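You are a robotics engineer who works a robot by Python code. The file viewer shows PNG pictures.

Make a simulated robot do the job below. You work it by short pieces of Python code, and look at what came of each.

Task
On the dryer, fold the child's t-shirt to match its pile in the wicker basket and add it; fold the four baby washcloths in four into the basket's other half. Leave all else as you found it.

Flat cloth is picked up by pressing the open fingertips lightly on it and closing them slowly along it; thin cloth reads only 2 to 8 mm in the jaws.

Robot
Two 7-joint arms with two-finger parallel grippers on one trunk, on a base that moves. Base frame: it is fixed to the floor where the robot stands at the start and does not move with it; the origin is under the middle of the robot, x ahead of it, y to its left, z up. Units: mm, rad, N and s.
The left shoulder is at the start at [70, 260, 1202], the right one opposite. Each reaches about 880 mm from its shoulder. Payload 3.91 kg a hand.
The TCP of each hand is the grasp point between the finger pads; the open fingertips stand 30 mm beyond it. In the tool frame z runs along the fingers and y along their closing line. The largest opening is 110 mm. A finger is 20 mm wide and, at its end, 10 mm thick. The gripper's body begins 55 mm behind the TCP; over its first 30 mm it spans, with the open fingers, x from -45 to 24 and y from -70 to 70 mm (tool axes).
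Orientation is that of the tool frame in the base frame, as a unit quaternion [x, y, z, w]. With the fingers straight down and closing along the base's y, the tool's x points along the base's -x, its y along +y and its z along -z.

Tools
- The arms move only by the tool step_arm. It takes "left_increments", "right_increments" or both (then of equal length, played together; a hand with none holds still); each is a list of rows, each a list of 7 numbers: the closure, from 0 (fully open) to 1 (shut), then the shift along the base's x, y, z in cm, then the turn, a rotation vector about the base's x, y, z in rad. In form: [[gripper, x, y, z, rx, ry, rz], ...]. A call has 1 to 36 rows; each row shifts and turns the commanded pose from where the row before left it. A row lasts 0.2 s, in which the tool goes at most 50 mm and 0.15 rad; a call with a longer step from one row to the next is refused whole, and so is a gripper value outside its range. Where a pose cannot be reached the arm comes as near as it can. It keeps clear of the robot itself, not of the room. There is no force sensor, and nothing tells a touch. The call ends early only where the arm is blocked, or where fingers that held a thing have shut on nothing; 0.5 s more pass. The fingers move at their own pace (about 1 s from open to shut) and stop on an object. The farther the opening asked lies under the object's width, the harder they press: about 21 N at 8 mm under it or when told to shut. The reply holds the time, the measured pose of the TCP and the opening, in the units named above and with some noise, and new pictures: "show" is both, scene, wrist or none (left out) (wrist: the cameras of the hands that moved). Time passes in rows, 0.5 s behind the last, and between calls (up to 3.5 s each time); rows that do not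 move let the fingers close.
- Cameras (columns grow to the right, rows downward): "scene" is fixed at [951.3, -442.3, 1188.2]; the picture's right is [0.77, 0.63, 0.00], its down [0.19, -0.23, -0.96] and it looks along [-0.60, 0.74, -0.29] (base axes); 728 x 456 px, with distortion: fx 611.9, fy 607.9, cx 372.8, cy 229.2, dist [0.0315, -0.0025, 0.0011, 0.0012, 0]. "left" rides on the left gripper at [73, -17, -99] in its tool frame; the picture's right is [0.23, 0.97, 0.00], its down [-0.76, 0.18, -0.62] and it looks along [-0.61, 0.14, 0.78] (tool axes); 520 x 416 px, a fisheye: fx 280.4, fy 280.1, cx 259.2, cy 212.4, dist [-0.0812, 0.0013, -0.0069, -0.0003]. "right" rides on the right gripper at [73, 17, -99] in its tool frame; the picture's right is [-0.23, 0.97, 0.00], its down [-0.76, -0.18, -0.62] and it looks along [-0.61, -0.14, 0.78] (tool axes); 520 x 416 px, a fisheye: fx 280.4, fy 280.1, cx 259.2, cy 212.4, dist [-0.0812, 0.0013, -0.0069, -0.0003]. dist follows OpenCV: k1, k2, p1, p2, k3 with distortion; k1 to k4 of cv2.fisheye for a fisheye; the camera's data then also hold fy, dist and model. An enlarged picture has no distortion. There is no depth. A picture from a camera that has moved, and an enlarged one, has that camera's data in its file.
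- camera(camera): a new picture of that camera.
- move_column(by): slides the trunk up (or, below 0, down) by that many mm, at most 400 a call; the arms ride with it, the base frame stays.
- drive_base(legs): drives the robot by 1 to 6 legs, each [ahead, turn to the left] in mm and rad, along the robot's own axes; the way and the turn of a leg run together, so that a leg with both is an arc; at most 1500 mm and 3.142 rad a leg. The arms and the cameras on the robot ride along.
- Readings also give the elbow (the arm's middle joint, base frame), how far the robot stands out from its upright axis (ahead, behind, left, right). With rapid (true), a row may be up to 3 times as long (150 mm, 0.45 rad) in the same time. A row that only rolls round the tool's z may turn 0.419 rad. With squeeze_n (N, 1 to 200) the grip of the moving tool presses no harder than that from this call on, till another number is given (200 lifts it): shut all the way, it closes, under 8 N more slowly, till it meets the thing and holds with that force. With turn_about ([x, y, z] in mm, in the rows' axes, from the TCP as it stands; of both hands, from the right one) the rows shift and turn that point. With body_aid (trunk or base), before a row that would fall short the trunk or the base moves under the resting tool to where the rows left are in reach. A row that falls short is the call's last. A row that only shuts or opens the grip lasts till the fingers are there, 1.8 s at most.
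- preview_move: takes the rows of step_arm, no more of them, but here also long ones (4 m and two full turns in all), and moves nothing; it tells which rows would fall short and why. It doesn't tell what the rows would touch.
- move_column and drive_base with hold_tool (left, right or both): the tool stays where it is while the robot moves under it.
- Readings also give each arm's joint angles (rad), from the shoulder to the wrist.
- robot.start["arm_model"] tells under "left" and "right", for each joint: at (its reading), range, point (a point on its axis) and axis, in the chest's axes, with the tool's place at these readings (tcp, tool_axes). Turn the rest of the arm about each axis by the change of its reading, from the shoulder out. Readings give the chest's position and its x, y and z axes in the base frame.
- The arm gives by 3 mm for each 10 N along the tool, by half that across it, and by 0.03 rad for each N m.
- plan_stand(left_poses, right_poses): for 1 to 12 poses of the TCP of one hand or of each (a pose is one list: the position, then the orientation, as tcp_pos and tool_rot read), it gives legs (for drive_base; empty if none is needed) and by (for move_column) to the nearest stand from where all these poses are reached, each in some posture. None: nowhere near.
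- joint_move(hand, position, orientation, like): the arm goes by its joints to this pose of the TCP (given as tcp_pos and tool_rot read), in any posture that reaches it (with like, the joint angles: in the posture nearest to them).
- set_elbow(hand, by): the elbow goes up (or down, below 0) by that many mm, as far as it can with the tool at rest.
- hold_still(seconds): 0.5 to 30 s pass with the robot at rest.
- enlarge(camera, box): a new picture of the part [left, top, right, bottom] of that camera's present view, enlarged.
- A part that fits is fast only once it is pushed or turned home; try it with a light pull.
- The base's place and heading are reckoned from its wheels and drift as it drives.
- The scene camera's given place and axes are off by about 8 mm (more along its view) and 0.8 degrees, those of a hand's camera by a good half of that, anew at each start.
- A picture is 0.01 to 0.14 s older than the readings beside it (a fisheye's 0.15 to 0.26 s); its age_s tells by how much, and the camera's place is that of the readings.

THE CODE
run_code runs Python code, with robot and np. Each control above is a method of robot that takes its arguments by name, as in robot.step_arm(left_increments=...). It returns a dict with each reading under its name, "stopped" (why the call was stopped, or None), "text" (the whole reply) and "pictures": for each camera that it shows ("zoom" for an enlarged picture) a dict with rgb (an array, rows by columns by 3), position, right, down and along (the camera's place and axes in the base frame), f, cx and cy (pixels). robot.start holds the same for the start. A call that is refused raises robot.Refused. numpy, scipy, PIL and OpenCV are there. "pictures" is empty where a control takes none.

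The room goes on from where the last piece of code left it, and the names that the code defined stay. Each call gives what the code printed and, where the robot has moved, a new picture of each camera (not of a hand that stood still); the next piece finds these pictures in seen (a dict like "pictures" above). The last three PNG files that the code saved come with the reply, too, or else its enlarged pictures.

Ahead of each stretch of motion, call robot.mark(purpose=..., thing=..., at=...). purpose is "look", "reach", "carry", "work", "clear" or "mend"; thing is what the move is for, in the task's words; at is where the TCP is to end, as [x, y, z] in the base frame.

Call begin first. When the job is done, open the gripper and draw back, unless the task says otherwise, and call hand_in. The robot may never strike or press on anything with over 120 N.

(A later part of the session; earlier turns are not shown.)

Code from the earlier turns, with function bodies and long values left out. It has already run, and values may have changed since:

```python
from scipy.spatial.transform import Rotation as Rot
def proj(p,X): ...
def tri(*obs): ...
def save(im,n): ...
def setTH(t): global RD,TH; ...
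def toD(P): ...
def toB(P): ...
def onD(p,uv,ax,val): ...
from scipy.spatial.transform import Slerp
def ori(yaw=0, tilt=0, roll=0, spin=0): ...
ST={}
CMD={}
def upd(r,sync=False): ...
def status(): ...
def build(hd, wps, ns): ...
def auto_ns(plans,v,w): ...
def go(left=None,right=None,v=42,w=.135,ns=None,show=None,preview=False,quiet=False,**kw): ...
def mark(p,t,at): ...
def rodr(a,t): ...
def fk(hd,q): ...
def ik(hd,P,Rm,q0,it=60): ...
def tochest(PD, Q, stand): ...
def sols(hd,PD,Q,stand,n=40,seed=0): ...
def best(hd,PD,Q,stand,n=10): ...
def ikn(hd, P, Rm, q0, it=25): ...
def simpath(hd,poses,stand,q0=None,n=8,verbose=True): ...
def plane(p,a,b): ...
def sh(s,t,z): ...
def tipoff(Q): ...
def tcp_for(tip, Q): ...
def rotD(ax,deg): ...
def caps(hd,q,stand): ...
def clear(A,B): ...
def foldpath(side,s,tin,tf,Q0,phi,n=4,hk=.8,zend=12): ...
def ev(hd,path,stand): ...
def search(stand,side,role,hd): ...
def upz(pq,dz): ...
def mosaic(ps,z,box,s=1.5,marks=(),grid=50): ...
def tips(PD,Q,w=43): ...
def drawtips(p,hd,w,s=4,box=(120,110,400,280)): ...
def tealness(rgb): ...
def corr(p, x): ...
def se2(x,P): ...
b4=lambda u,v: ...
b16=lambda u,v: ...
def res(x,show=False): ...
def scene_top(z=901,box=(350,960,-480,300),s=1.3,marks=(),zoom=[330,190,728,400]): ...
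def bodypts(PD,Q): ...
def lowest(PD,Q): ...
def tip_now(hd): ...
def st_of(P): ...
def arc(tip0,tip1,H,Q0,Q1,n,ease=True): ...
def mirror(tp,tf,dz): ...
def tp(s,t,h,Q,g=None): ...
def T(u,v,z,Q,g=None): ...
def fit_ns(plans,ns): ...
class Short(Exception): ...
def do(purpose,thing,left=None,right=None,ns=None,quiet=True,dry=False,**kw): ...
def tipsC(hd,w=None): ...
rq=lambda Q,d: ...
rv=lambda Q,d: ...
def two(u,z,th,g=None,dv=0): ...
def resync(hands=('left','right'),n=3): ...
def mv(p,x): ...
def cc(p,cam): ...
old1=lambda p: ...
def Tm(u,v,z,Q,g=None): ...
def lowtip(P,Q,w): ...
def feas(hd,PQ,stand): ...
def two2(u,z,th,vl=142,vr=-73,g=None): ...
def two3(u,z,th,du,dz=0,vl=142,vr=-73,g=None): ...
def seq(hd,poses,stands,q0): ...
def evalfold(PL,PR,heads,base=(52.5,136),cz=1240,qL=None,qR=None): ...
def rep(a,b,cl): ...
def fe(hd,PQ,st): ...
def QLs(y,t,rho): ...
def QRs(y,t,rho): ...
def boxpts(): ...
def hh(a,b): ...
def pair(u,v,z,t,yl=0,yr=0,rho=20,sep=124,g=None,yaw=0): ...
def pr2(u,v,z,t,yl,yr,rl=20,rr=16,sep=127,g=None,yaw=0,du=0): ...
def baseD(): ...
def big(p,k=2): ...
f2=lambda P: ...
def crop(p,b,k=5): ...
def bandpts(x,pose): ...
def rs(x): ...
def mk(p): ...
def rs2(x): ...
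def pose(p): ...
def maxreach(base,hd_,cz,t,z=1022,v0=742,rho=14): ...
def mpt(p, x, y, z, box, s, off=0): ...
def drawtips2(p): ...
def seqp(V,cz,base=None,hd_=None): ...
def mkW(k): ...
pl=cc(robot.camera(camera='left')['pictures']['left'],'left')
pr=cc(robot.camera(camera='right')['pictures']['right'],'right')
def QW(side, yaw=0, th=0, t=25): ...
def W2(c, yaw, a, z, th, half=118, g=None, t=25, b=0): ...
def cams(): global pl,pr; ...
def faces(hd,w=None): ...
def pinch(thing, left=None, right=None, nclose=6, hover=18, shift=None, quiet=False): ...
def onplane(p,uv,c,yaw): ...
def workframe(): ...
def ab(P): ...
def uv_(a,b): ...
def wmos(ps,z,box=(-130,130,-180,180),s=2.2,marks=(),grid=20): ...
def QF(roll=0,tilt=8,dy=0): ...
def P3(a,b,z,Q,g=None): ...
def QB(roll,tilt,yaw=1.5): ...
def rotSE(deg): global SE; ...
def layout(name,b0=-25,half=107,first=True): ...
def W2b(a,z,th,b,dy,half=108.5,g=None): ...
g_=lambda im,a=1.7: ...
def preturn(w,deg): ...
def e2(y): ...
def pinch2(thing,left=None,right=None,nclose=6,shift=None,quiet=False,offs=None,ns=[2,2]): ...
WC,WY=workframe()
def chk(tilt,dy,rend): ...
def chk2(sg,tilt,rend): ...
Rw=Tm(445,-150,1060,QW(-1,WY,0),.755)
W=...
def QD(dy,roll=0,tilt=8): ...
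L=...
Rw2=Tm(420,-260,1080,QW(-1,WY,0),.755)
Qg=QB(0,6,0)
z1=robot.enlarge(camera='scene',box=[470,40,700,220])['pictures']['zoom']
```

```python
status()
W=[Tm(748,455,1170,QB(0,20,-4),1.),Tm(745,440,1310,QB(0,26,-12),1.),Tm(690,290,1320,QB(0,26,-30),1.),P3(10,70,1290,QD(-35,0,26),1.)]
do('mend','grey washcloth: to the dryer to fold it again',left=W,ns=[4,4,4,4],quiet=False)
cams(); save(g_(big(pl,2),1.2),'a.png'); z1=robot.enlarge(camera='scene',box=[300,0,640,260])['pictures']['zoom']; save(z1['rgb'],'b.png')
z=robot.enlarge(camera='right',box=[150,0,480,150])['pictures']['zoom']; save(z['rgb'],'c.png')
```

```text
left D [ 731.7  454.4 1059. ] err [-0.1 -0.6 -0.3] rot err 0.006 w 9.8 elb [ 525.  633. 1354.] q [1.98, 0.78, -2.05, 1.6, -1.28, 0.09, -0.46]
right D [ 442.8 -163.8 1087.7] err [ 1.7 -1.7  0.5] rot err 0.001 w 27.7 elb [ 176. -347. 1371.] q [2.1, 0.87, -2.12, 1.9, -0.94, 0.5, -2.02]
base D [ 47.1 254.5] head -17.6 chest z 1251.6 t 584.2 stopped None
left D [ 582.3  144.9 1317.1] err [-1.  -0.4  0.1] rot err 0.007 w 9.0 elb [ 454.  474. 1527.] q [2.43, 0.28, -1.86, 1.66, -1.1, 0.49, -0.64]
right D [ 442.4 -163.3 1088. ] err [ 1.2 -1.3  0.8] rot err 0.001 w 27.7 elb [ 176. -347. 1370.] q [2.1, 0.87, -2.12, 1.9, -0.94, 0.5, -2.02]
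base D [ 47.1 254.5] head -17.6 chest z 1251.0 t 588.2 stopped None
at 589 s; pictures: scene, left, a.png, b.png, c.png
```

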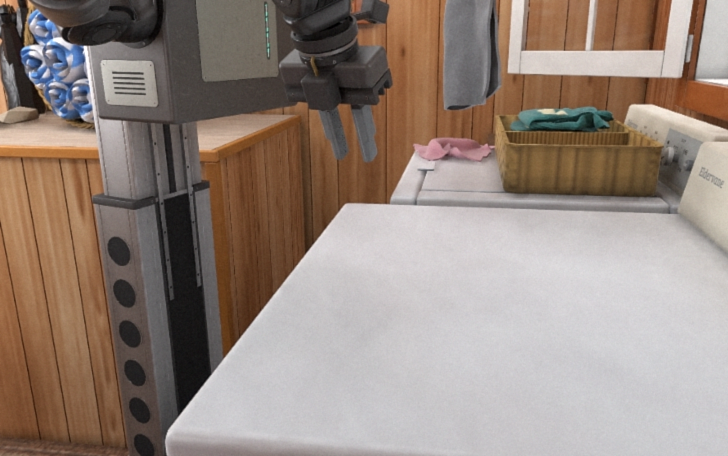

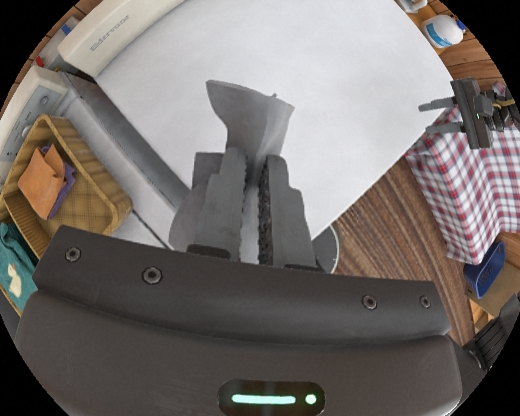

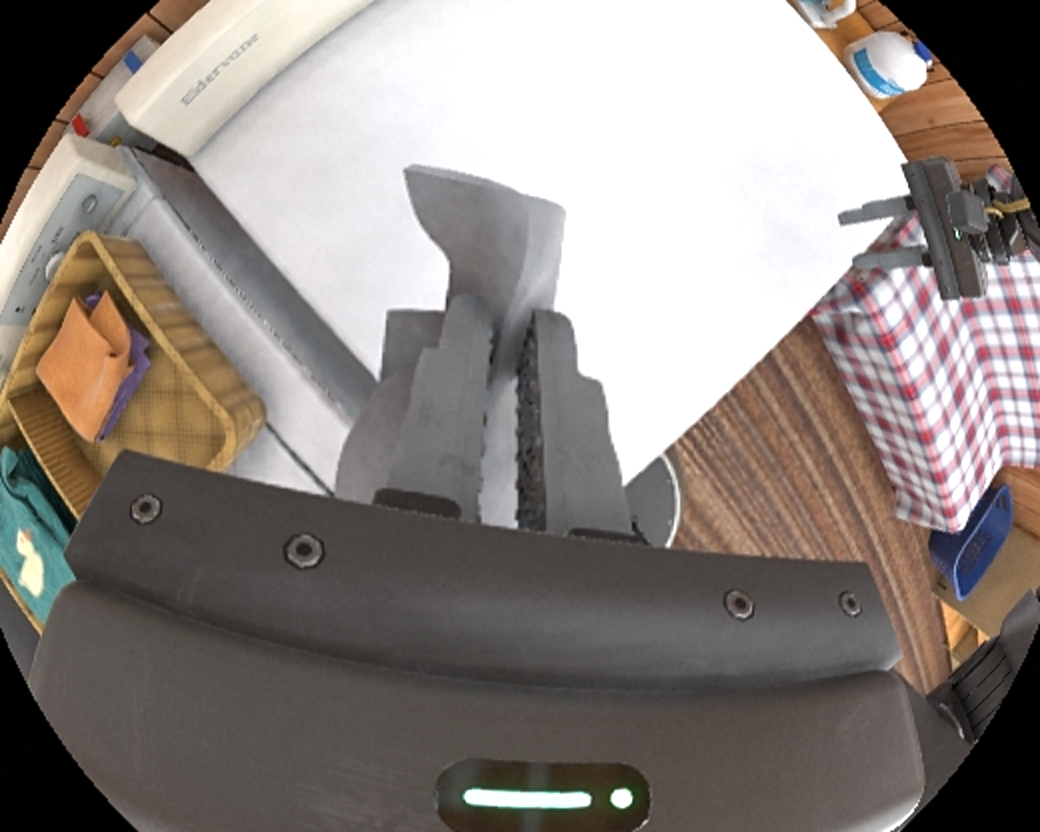

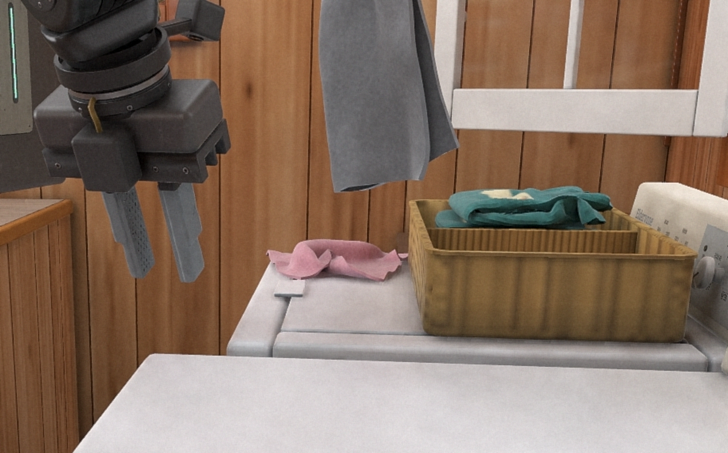

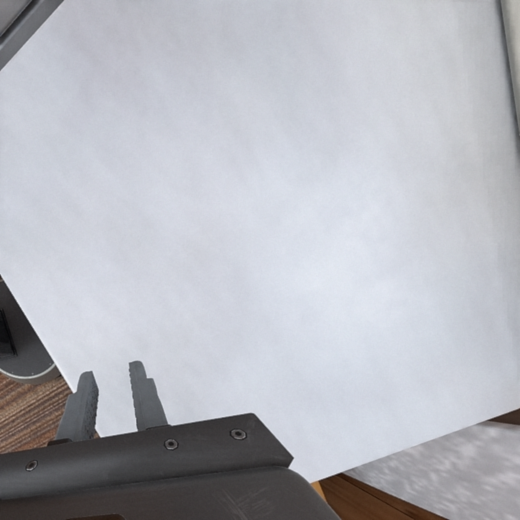

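```python
pz=cc(z1,'scene')
tp=np.mean(faces('left',9),0); print(tp.round())
for px in [(334,190),(420,178),(458,148)]:
    print([onD(pz,[px],1,v_)[0].round() for v_ in (tp[1]-30,tp[1],tp[1]+30)])
for dy in (0,-8,-15):
    L=[P3(45,-60,1190,QF(-12,18,dy),1),P3(50,-92,1125,QF(-14,16,dy),1),P3(52,-70,1095,QF(-16,14,dy),1),P3(52,-10,1040,QF(-16,12,dy),1),P3(52,50,975,QF(-16,10,dy),1),P3(52,88,922,QF(-14,8,dy),1)]
    seqp(list(zip(L,[Rw]*len(L))),1251)
```

```text
[ 591.  135. 1290.]
[array([ 553.,  105., 1087.]), array([ 552.,  135., 1084.]), array([ 550.,  165., 1082.])]
[array([ 628.,  105., 1099.]), array([ 629.,  135., 1096.]), array([ 630.,  165., 1094.])]
[array([ 659.,  105., 1125.]), array([ 661.,  135., 1123.]), array([ 663.,  165., 1121.])]
L err [0 0 0 0 0 0] mar [0.3 0.2 0.2 0.4 0.5 0.5] | R err [0 0 0 0 0 0] mar [0.5 0.5 0.5 0.5 0.5 0.5] | clr [124  80 105 171 247 287]
  hh [121, 74, 101, 174, 250, 300] low [1118, 1118, 1118, 1092, 1029, 981]
L err [0 0 0 0 0 0] mar [0.3 0.3 0.3 0.4 0.5 0.5] | R err [0 0 0 0 0 0] mar [0.5 0.5 0.5 0.5 0.5 0.5] | clr [129  86 110 175 251 291]
  hh [130, 82, 109, 180, 255, 304] low [1118, 1118, 1118, 1092, 1029, 981]
L err [0 0 0 0 0 0] mar [0.3 0.3 0.3 0.4 0.5 0.5] | R err [0 0 0 0 0 0] mar [0.5 0.5 0.5 0.5 0.5 0.5] | clr [134  90 115 179 255 294]
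  hh [137, 88, 113, 183, 256, 304] low [1118, 1118, 1118, 1092, 1029, 981]
at 589 s; pictures: none, as the robot has not moved
```

```python
L=[P3(42,-45,1200,QF(-10,19,-12),1),P3(50,-92,1128,QF(-14,16,-4),1),P3(52,-70,1092,QF(-16,14,-2),1),P3(52,-10,1035,QF(-16,12,0),1),P3(52,50,972,QF(-16,10,0),1),P3(52,86,920,QF(-14,8,0),1)]
do('mend','grey washcloth: lay it out on the dryer',left=L,ns=[4,2,2,3,3,3],quiet=False)
cams(); save(wmos([pl,pr],906,box=(-90,150,-170,170),s=2.2),'a.png'); z1=robot.enlarge(camera='scene',box=[380,150,580,290])['pictures']['zoom']; save(z1['rgb'],'b.png'); save(big(pl,2),'c.png')
```

```text
left D [634.  144.3 948.4] err [-0.4 -1.2 -0.4] rot err 0.005 w 8.6 elb [ 567.  429. 1293.] q [1.72, 0.25, -2.03, 1.52, -0.88, 0.1, -0.24]
right D [ 442.1 -164.5 1087.8] err [ 0.9 -2.4  0.6] rot err 0.001 w 27.7 elb [ 176. -347. 1370.] q [2.1, 0.87, -2.12, 1.9, -0.94, 0.5, -2.02]
base D [ 47.1 254.5] head -17.6 chest z 1250.2 t 596.3 stopped None
at 596 s; pictures: scene, left, a.png, b.png, c.png
```

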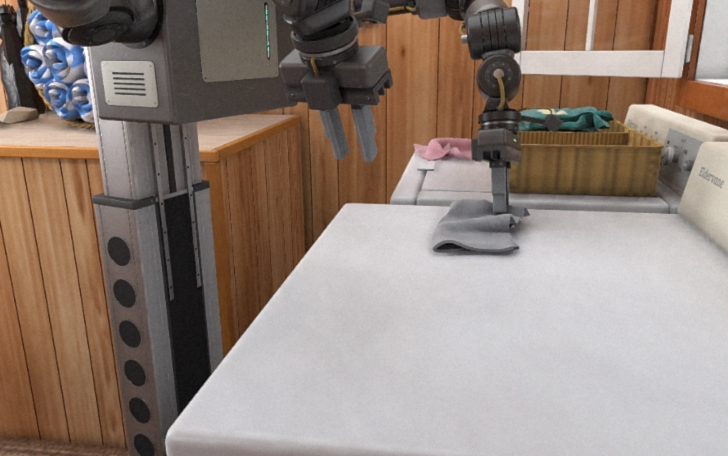

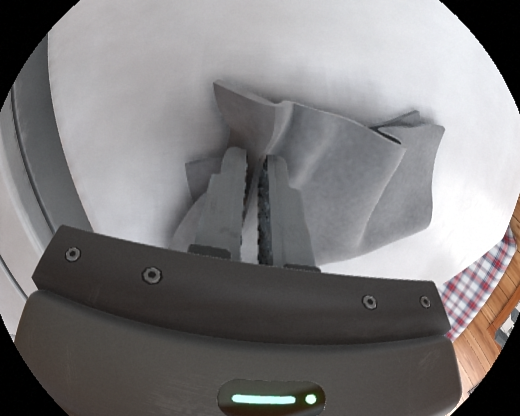

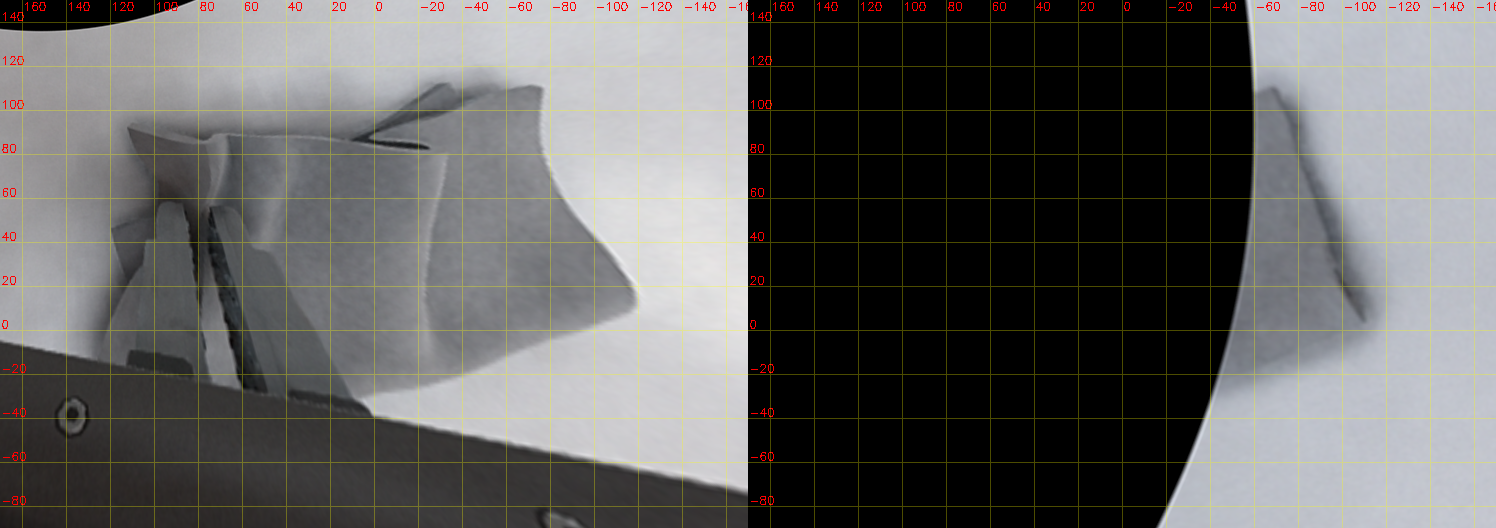

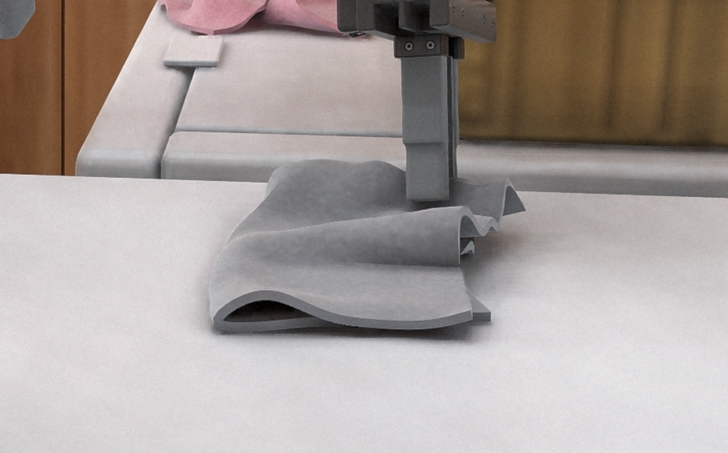

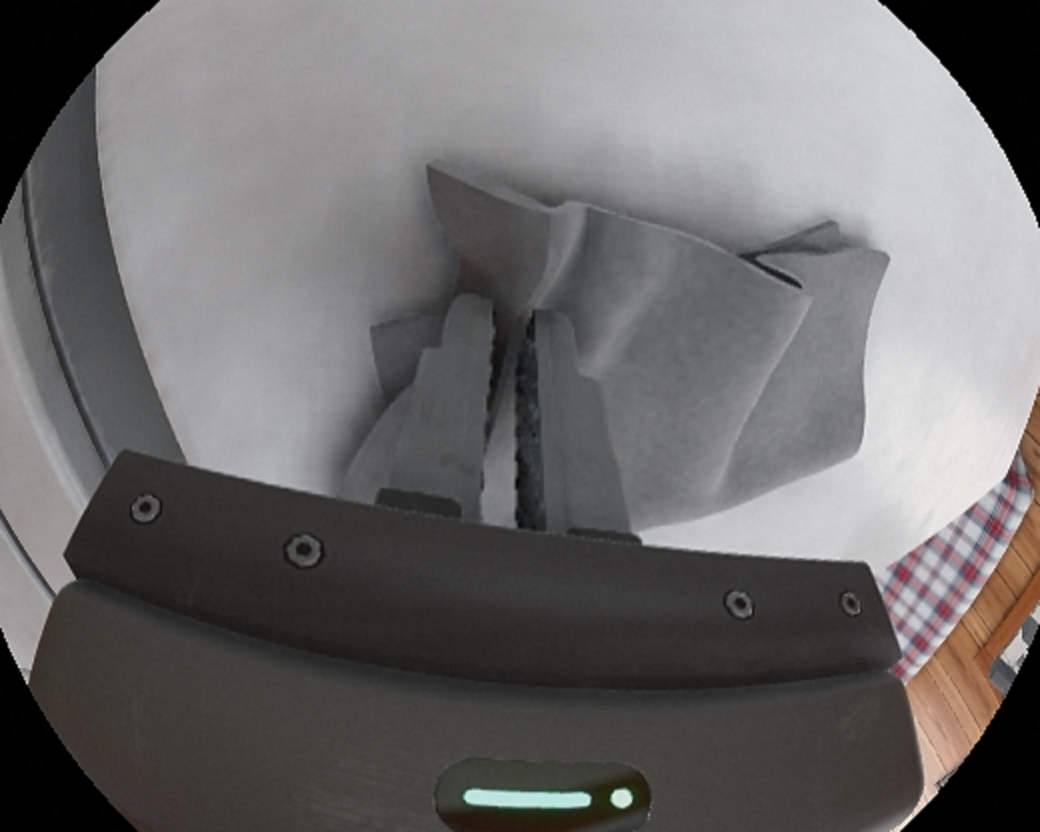

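```python
do('mend','grey washcloth: let go on the dryer',left=[P3(52,94,921,QF(-12,8,0),.72),P3(55,104,955,QF(-10,8,-8),.74)],ns=[3,2])
QL=QW(1,WY,5); QR=QW(-1,WY+8,5)
Sl=Slerp([0,1],Rot.concatenate([CMD['left'][1],QL])); Sr=Slerp([0,1],Rot.concatenate([CMD['right'][1],QR]))
WL=[P3(68,112,985,Sl(.5),.755),P3(82,112,975,QL,.755)]
WR=[P3(30,-150,1020,Sr(.5),.755),P3(100,-66,975,QR,.755)]
seqp(list(zip(WL,WR)),1251)
do('mend','grey washcloth: two corners',left=WL,right=WR,quiet=False)
cams(); save(wmos([pl,pr],908,box=(-50,150,-130,170),s=2.6,marks=[f[:2] for f in faces('left')+faces('right')]),'a.png'); z1=robot.enlarge(camera='scene',box=[410,160,570,275])['pictures']['zoom']; save(z1['rgb'],'b.png'); save(np.hstack([big(pl,1.6),big(pr,1.6)]),'c.png')
```

```text
L err [0 0] mar [0.4 0.3] | R err [0 0] mar [0.5 0.4] | clr [206 103]
  hh [192, 114] low [1038, 1027]
left D [ 678.6  163.7 1001.8] err [-0.2 -0.9 -0.3] rot err 0.003 w 26.9 elb [ 563.  440. 1328.] q [1.83, 0.27, -2.23, 1.27, -0.65, 0.67, -1.87]
right D [ 637.4  -36.1 1002.9] err [ 1.  -1.2  0.8] rot err 0.002 w 27.7 elb [ 381. -161. 1307.] q [1.77, 0.15, -2.19, 0.99, -0.82, 0.83, -2.17]
base D [ 47.1 254.5] head -17.6 chest z 1250.9 t 600.6 stopped None
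at 601 s; pictures: scene, right, left, a.png, b.png, c.png
```

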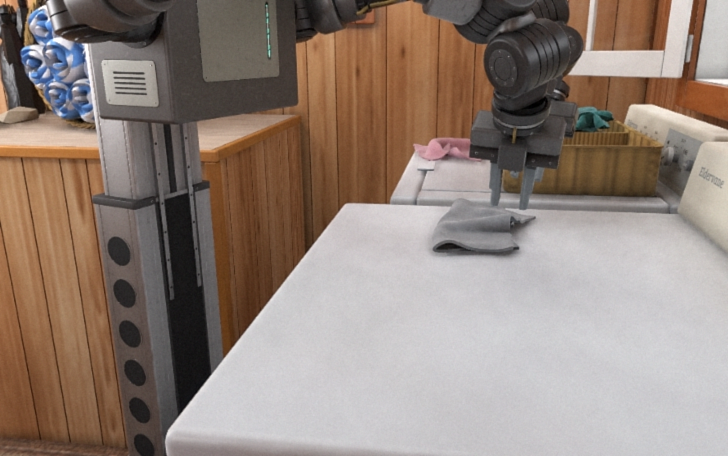

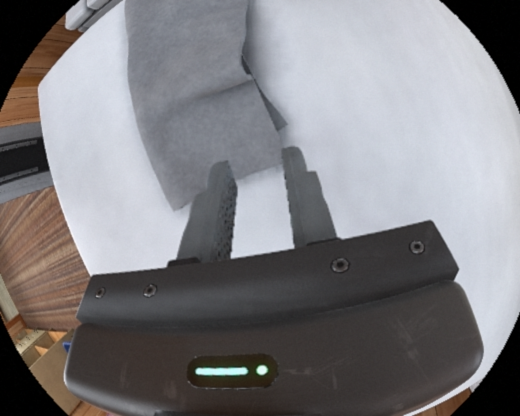

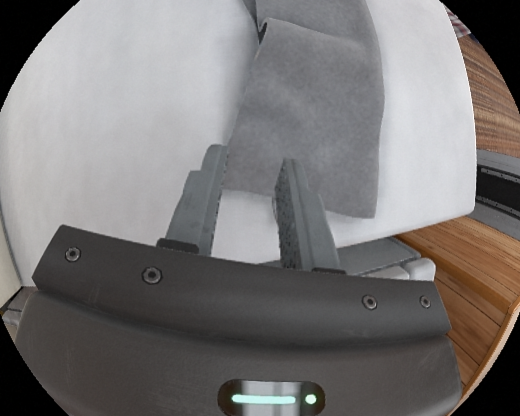

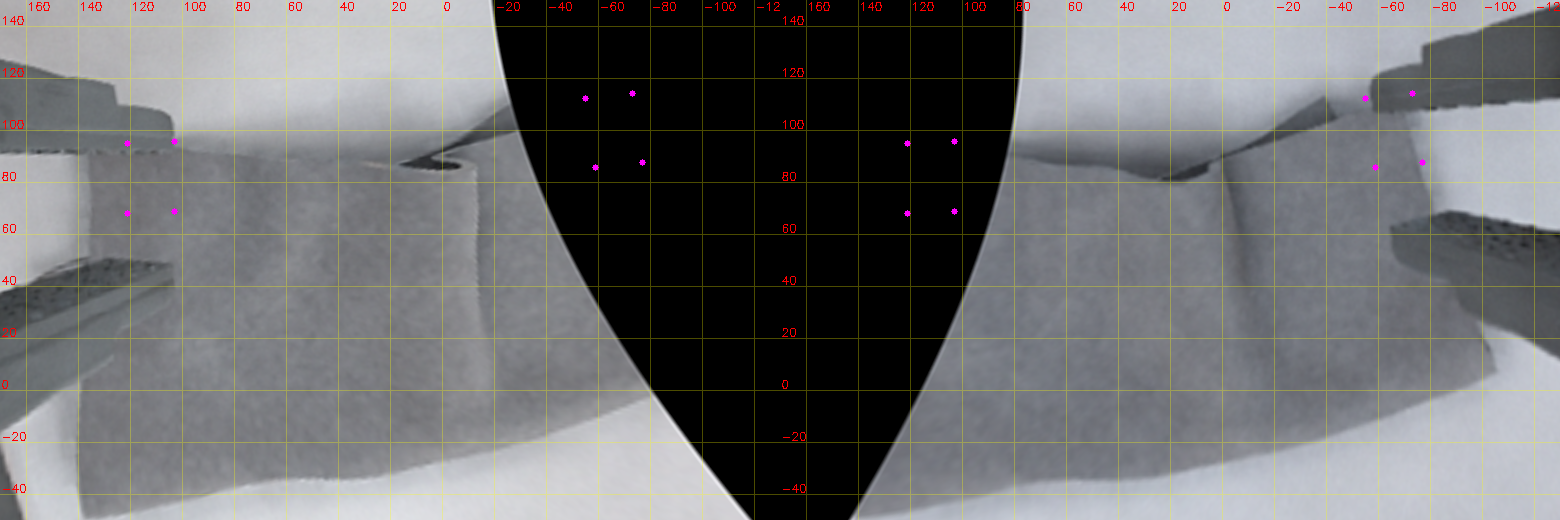

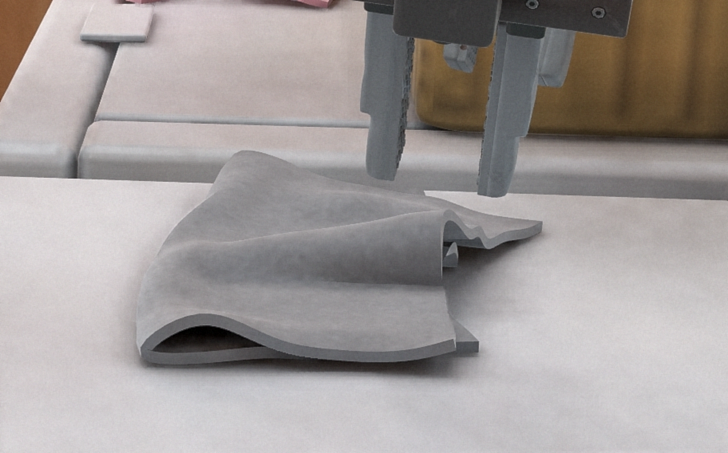

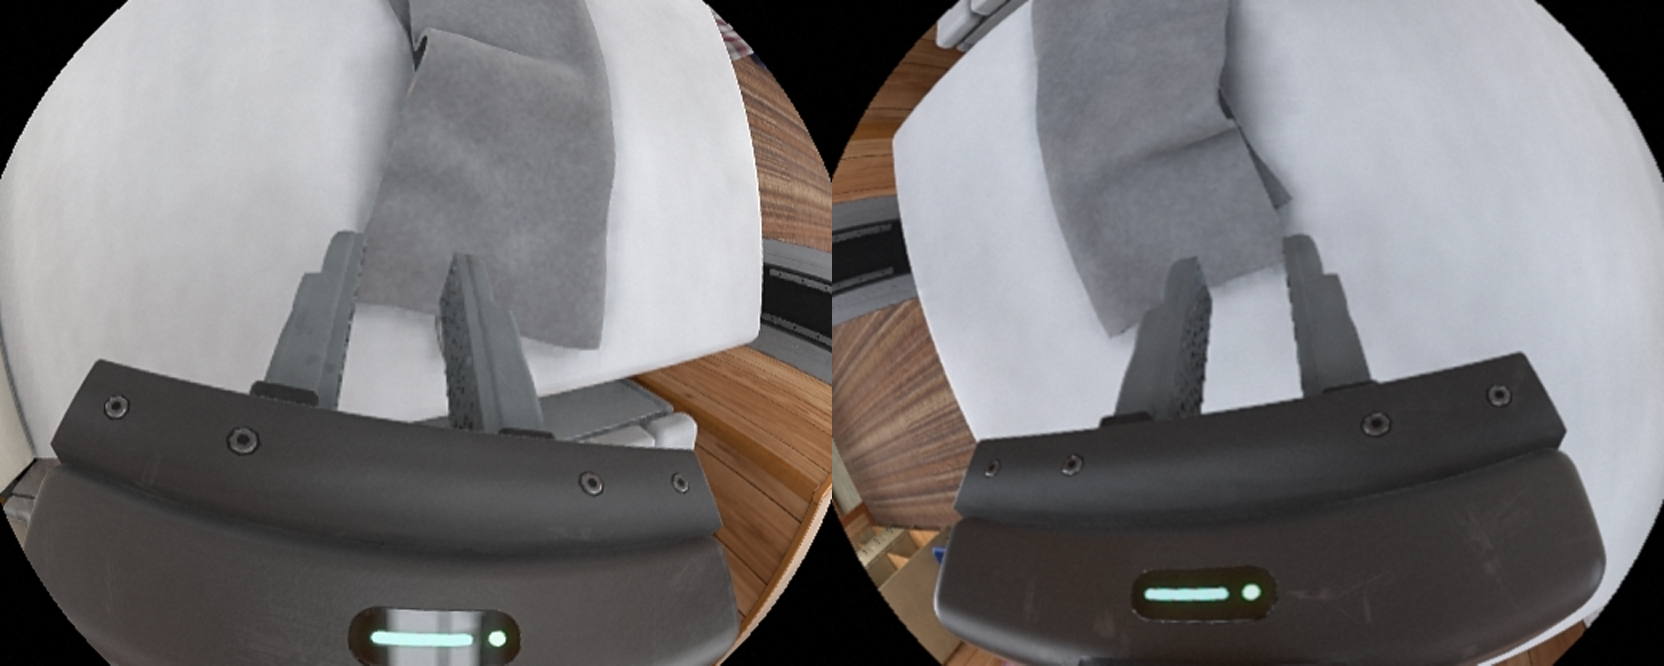

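```python
pz=cc(z1,'scene')
def onb(p,px,b):
    A=onD(p,[px],2,900)[0]; B=onD(p,[px],2,950)[0]; qa,qb=ab(A[:2])[0],ab(B[:2])[0]; t=(b-qa[1])/(qb[1]-qa[1]); return np.r_[qa+t*(qb-qa),900+50*t].round(1)
print('left',onb(pz,(542,222),134),'right',onb(pz,(455,340),-69),'bottom right',onb(pz,(479,343),-39),'tube',onb(pz,(141,352),-105))
for hd,pxs in(('left',[(460,70)]),('right',[(395,180),(482,195)])):
    print(hd,[np.r_[ab(f[:2])[0],f[2]].round() for f in faces(hd)],proj(pz,toB(np.array(faces(hd)))).round())
```

```text
left [101.5 134.  901.3] right [115.3 -69.  909.3] bottom right [117.1 -39.  899.5] tube [   8.3 -105.   899.7]
left [array([ 68., 121., 972.]), array([ 69., 103., 980.]), array([ 95., 121., 970.]), array([ 96., 103., 978.])] [[469.  62.]
 [461.  50.]
 [532.  73.]
 [525.  61.]]
right [array([114., -73., 970.]), array([112., -55., 978.]), array([ 88., -77., 972.]), array([ 86., -59., 980.])] [[460. 181.]
 [469. 146.]
 [383. 169.]
 [394. 134.]]
at 601 s; pictures: none, as the robot has not moved
```

```python
pL=uv_(86,121); pR=uv_(97.5,-59)
def pinch3(purpose,thing,left=None,right=None,nclose=6,offs=None,ns=[2,2]):
    P={k:x for k,x in(('left',left),('right',right)) if x is not None}; offs=offs or {}; W={}
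    for k,x in P.items():
        o=np.array(offs.get(k,(0,0,18)),float); s_=(110*(1-x[4])-8)/2
        E=Tm(x[0]+x[5][0]*s_,x[1]+x[5][1]*s_,x[2],x[3],1.)
        W[k]=([Tm(x[0]+o[0],x[1]+o[1],x[2]+o[2],x[3],x[4]),Tm(x[0],x[1],x[2],x[3],x[4])],[E,E])
    do(purpose,thing,ns=ns,**{k:w[0] for k,w in W.items()})
    return do(purpose,thing,ns=[nclose,2],quiet=False,**{k:w[1] for k,w in W.items()})
pinch3('mend','grey washcloth: two corners',left=(pL[0],pL[1],904.3,QW(1,WY,5),.755,-e2(WY)),right=(pR[0],pR[1],904.3,QW(-1,WY+14,5),.755,-e2(WY+14)))
WL=[P3(72,118,935,QW(1,WY,3),1.),P3(48,112,1010,QW(1,WY,0),1.)]
WR=[P3(80,-74,935,QW(-1,WY+9,3),1.),P3(48,-98,1010,QW(-1,WY,0),1.)]
if min(ST['left_width'],ST['right_width'])>1.5: do('mend','grey washcloth: open it out',left=WL,right=WR,ns=[2,3],quiet=False)
cams(); z1=robot.enlarge(camera='scene',box=[390,120,590,275])['pictures']['zoom']; save(z1['rgb'],'b.png'); save(np.hstack([big(pl,1.6),big(pr,1.6)]),'c.png')
```

```text
left D [675.4 172.7 935.8] err [-0.8 -2.1  4.4] rot err 0.009 w 4.7 elb [ 570.  444. 1278.] q [1.69, 0.28, -2.2, 1.22, -0.65, 0.59, -1.96]
right D [628.5 -28.9 933.9] err [ 0.5 -2.1  2.5] rot err 0.005 w 2.7 elb [ 392. -145. 1262.] q [1.65, 0.1, -2.26, 0.92, -0.74, 0.84, -2.26]
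base D [ 47.  254.6] head -17.6 chest z 1251.3 t 604.7 stopped None
left D [ 643.   174.  1037.9] err [-1.1 -1.5  0.7] rot err 0.007 w 3.5 elb [ 559.  486. 1352.] q [1.9, 0.39, -2.1, 1.54, -0.73, 0.47, -1.83]
right D [ 573.5  -49.8 1039. ] err [ 0.4 -0.9  1.8] rot err 0.006 w 2.7 elb [ 318. -252. 1338.] q [1.86, 0.45, -2.02, 1.53, -0.83, 0.46, -1.92]
base D [ 47.  254.6] head -17.6 chest z 1251.3 t 606.2 stopped None
at 606 s; pictures: scene, right, left, b.png, c.png
```

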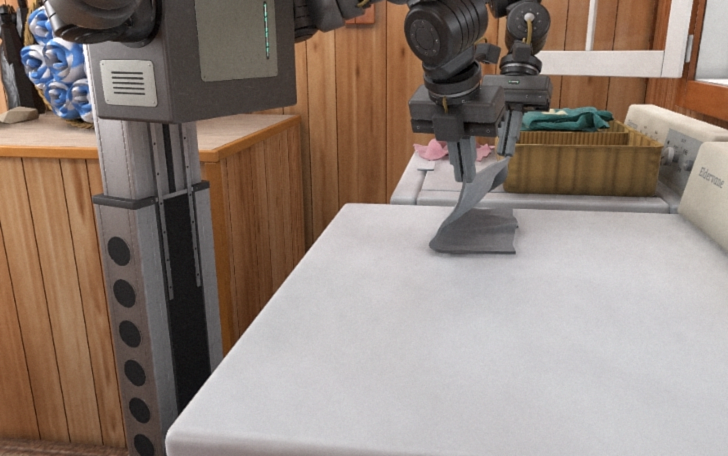

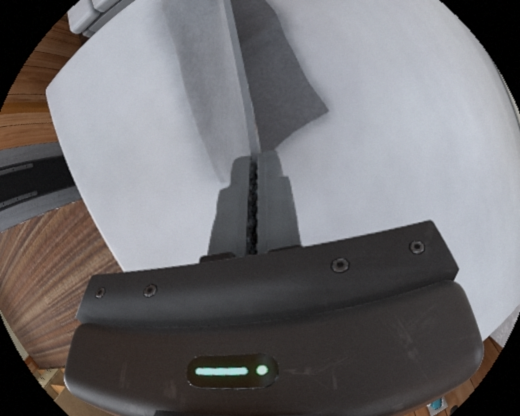

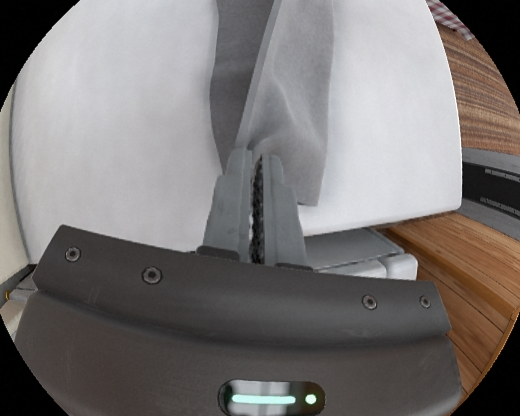

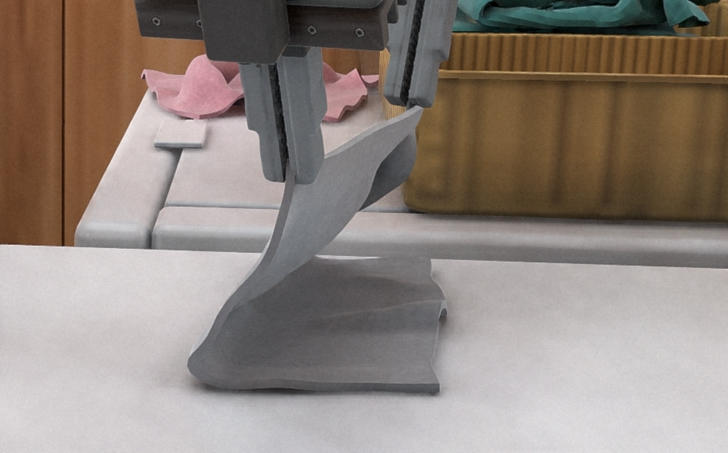

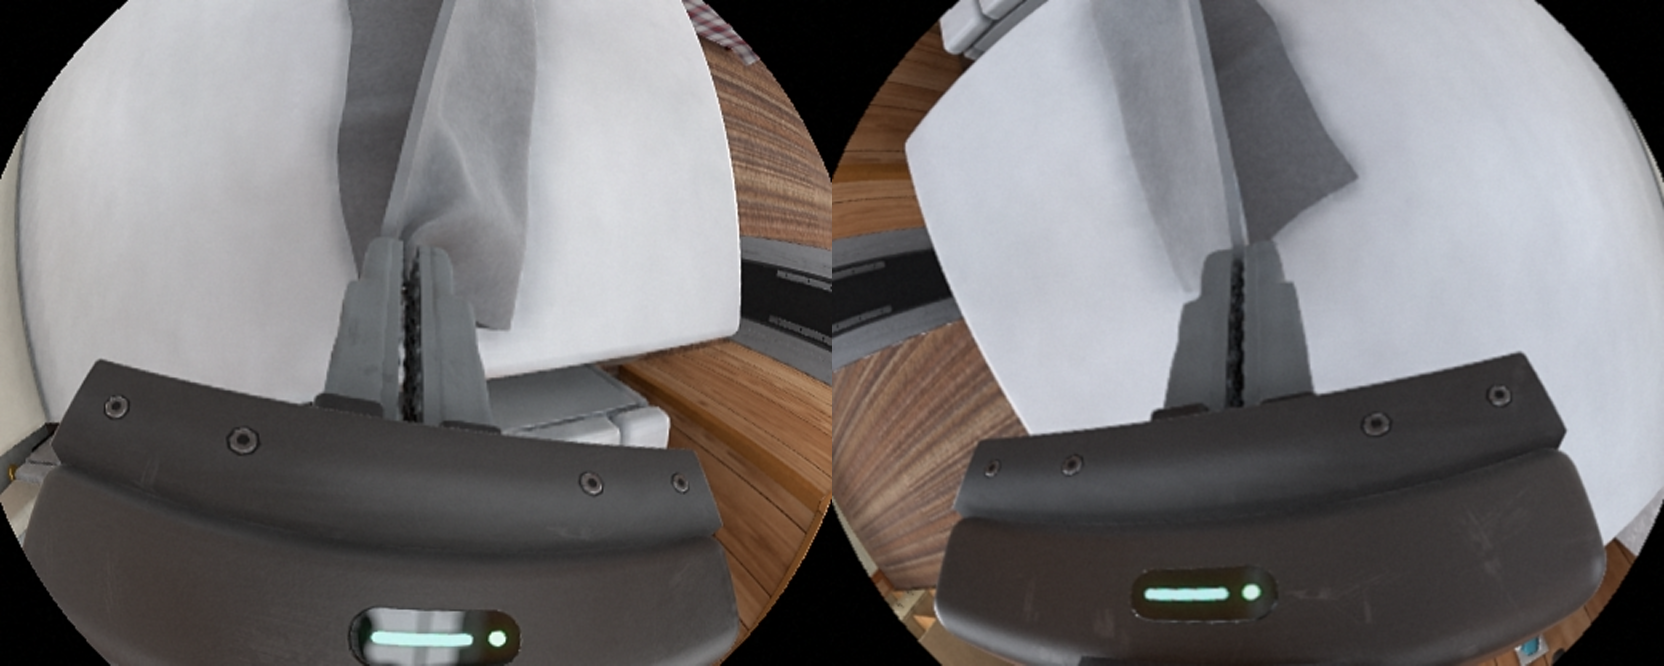

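```python
hf=106
W=[W2(WC,WY,52,1100,0,hf,b=-5),W2(WC,WY,66,1175,0,hf,b=-20)]
do('mend','grey washcloth: open it out',left=[w[0] for w in W],right=[w[1] for w in W],ns=[3,3],quiet=False)
cams(); z1=robot.enlarge(camera='scene',box=[370,30,630,280])['pictures']['zoom']; save(z1['rgb'],'b.png'); save(np.hstack([big(pl,1.6),big(pr,1.6)]),'c.png'); save(wmos([pl,pr],935,box=(-20,160,-180,140)),'a.png')
```

```text
left D [ 651.6  143.5 1203.1] err [-1.8 -1.7  0.9] rot err 0.007 w 3.5 elb [ 520.  454. 1442.] q [2.15, 0.27, -2.05, 1.33, -0.89, 0.8, -1.82]
right D [ 582.5  -82.7 1203.5] err [ 0.7 -1.7  1.3] rot err 0.006 w 2.7 elb [ 291. -228. 1432.] q [2.14, 0.41, -2.03, 1.33, -1.03, 0.81, -2.02]
base D [ 47.1 254.5] head -17.6 chest z 1251.3 t 608.3 stopped None
at 608 s; pictures: scene, right, left, b.png, c.png, a.png
```

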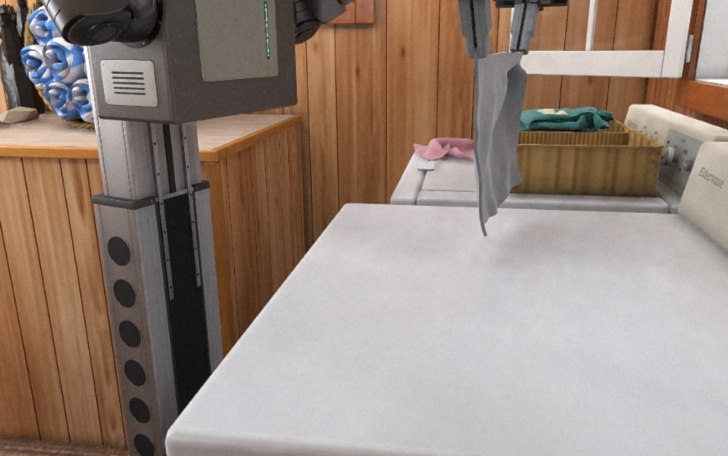

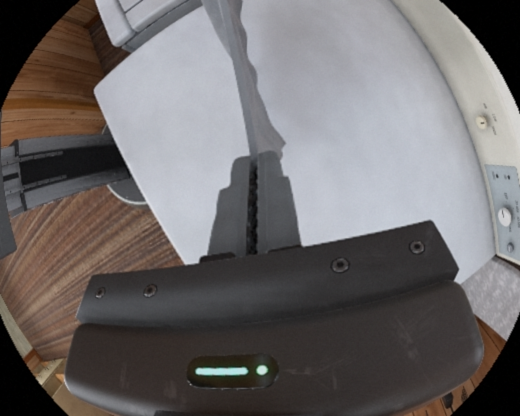

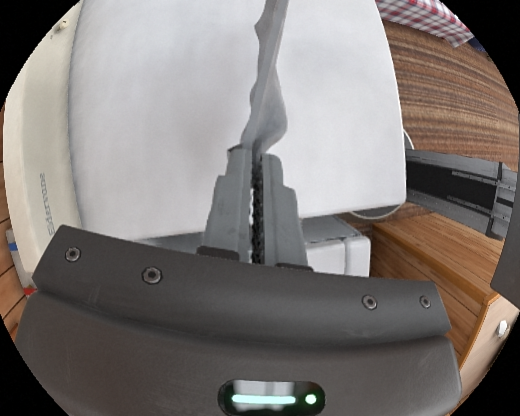

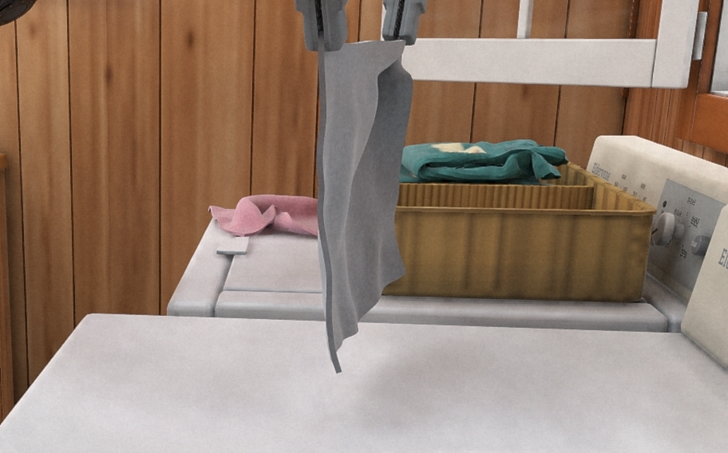

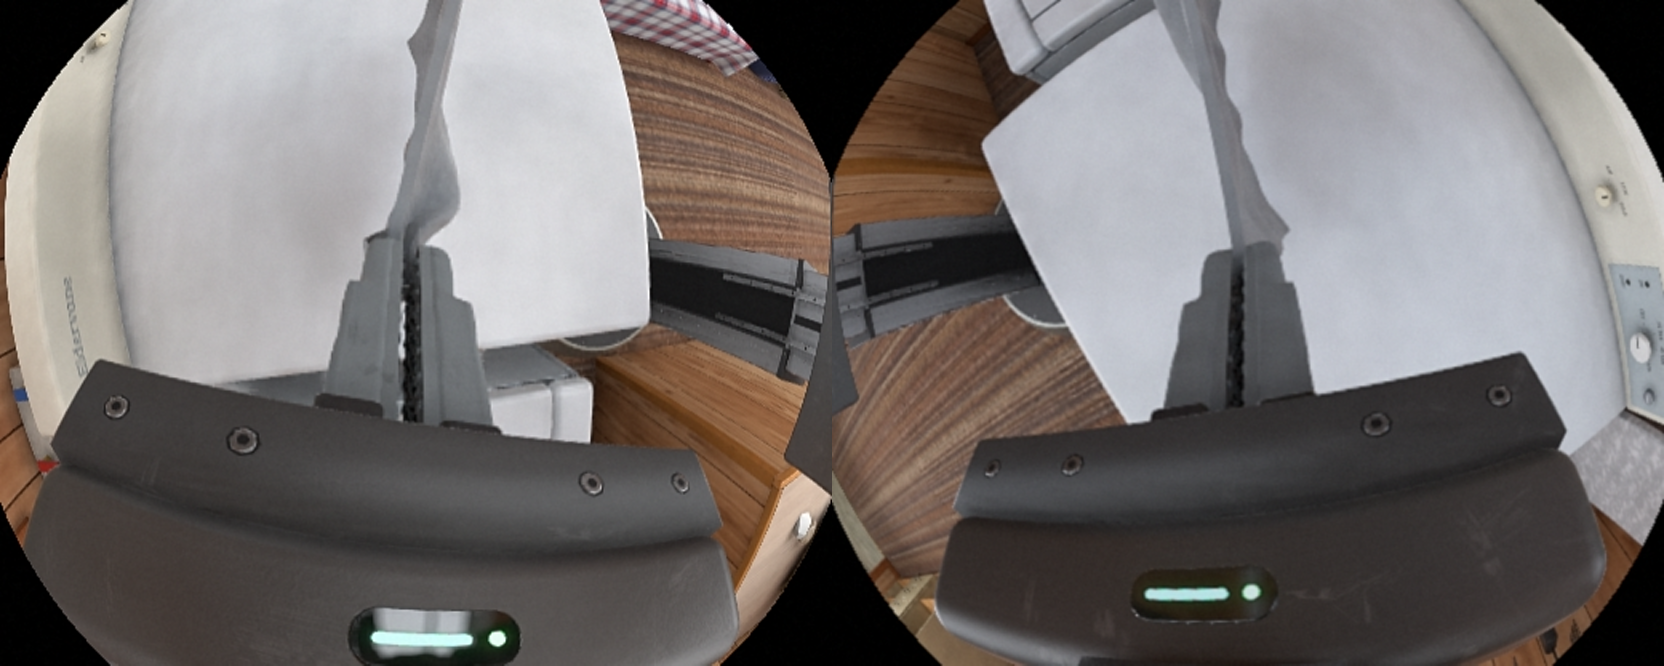

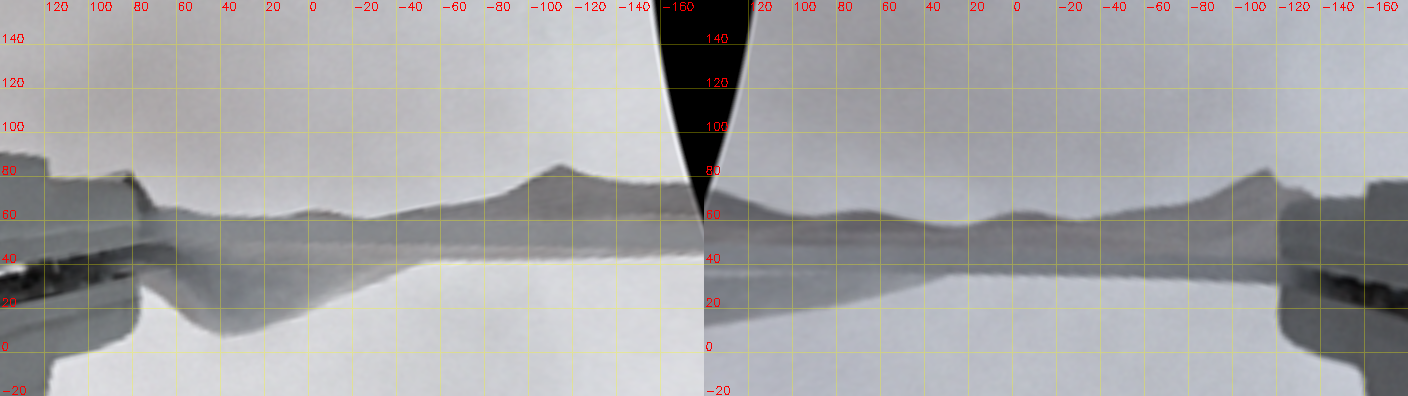

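```python
pz=cc(z1,'scene'); print(onb(pz,(339,372),-135),onb(pz,(402,275),95))
b0=-20
W=[W2(WC,WY,62,1146,0,hf,b=b0),W2(WC,WY,26,1124,0,hf,b=b0),W2(WC,WY,-32,1068,-2,hf,b=b0),W2(WC,WY,-92,1008,-4,hf,b=b0)]
do('work',"grey washcloth: lay out and fold in half",left=[w[0] for w in W],right=[w[1] for w in W],ns=[2,2,3,3],quiet=False)
cams(); save(wmos([pl,pr],903,box=(-130,150,-200,160)),'a.png')
z1=robot.enlarge(camera='scene',box=[340,100,620,290])['pictures']['zoom']; save(z1['rgb'],'b.png')
```

```text
[  93.5 -135.   941.2] [ 81.2  95.  967.7]
left D [ 500.2  192.  1034.3] err [-0.8 -1.5 -0.8] rot err 0.005 w 3.5 elb [ 554.  519. 1366.] q [1.94, 0.47, -2.03, 2.15, -0.72, 0.02, -1.49]
right D [ 430.7  -34.5 1036.1] err [ 1.4 -1.7  1. ] rot err 0.006 w 2.7 elb [ 244. -319. 1343.] q [1.92, 0.71, -1.99, 2.18, -0.82, 0.1, -1.68]
base D [ 47.1 254.5] head -17.6 chest z 1251.0 t 613.9 stopped None
at 614 s; pictures: scene, right, left, a.png, b.png
```

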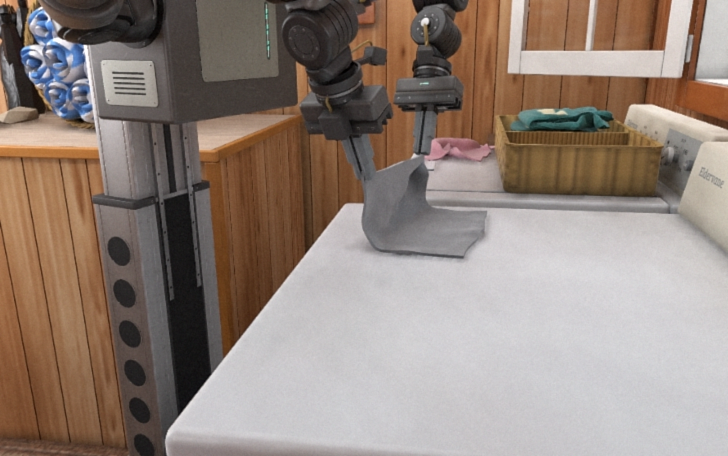

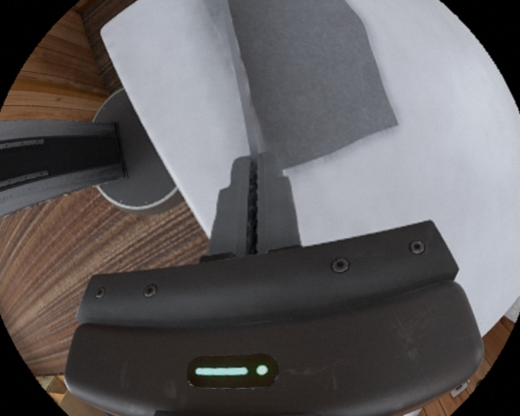

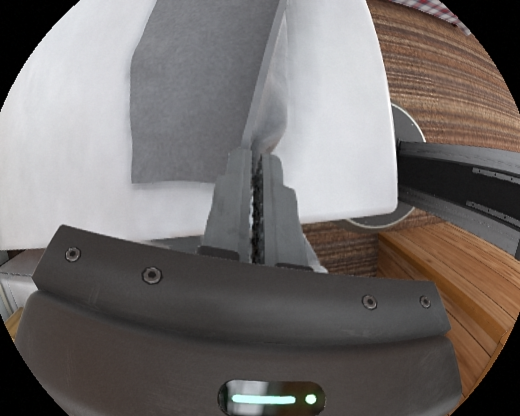

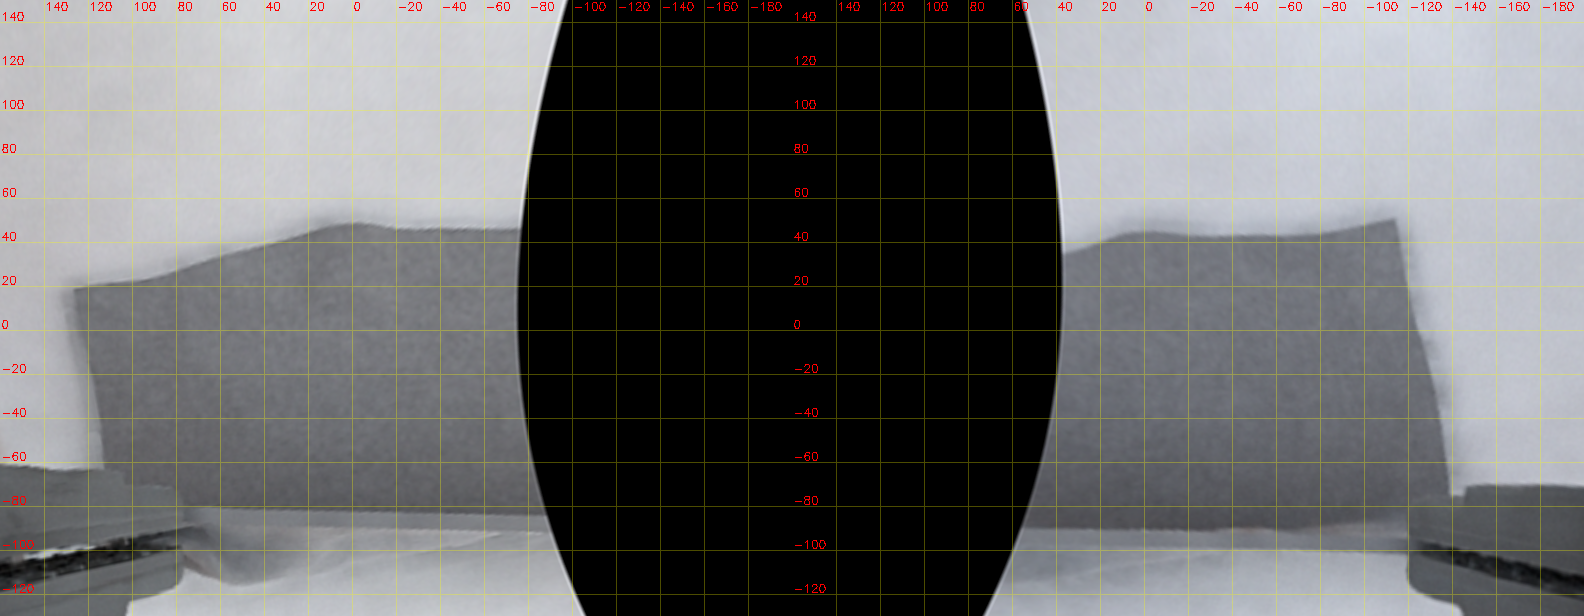

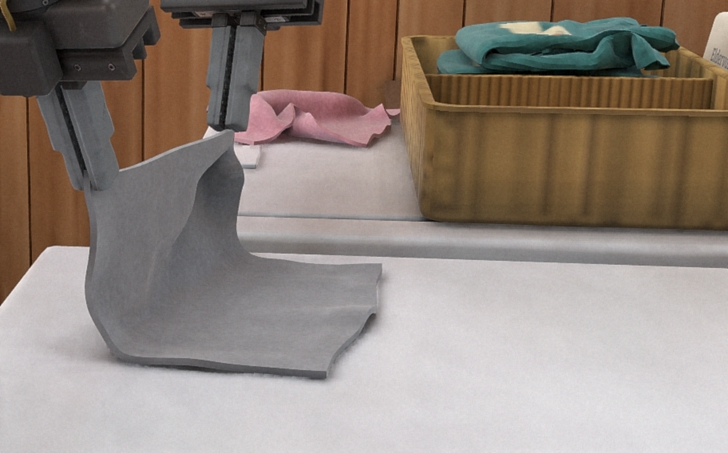

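```python
W=[W2b(a,z,th,b,dy,hf) for a,b,z,th,dy in[(-60,-12,1003,2,3),(-28,-6,988,9,6),(0,-1,957,16,9),(17,2.5,930,21,11),(25,4,916,24,12)]]
print([round(min(lowest(*w[0][:2]),lowest(*w[1][:2]))) for w in W])
do('work',"grey washcloth: fold in half",left=[w[0] for w in W],right=[w[1] for w in W],ns=[2,2,2,2,2],quiet=False)
cams(); save(wmos([pl,pr],906,box=(-140,100,-180,180),marks=[f[:2] for f in faces('left',3)+faces('right',3)]),'a.png')
z1=robot.enlarge(camera='scene',box=[340,150,540,290])['pictures']['zoom']; save(z1['rgb'],'b.png'); save(np.hstack([big(pl,1.6),big(pr,1.6)]),'c.png')
```

```text
[1059, 1034, 993, 959, 941]
left D [607.8 183.  940.6] err [-0.5 -1.5 -0.2] rot err 0.002 w 3.5 elb [ 573.  472. 1269.] q [1.67, 0.36, -2.1, 1.38, -0.72, 0.67, -1.64]
right D [587.  -53.4 941.7] err [ 1.8 -1.6  0.9] rot err 0.003 w 2.7 elb [ 400. -116. 1253.] q [1.64, 0.01, -2.5, 0.74, -0.83, 1.28, -2.26]
base D [ 47.  254.6] head -17.6 chest z 1250.9 t 616.5 stopped None
at 617 s; pictures: scene, right, left, a.png, b.png, c.png
```

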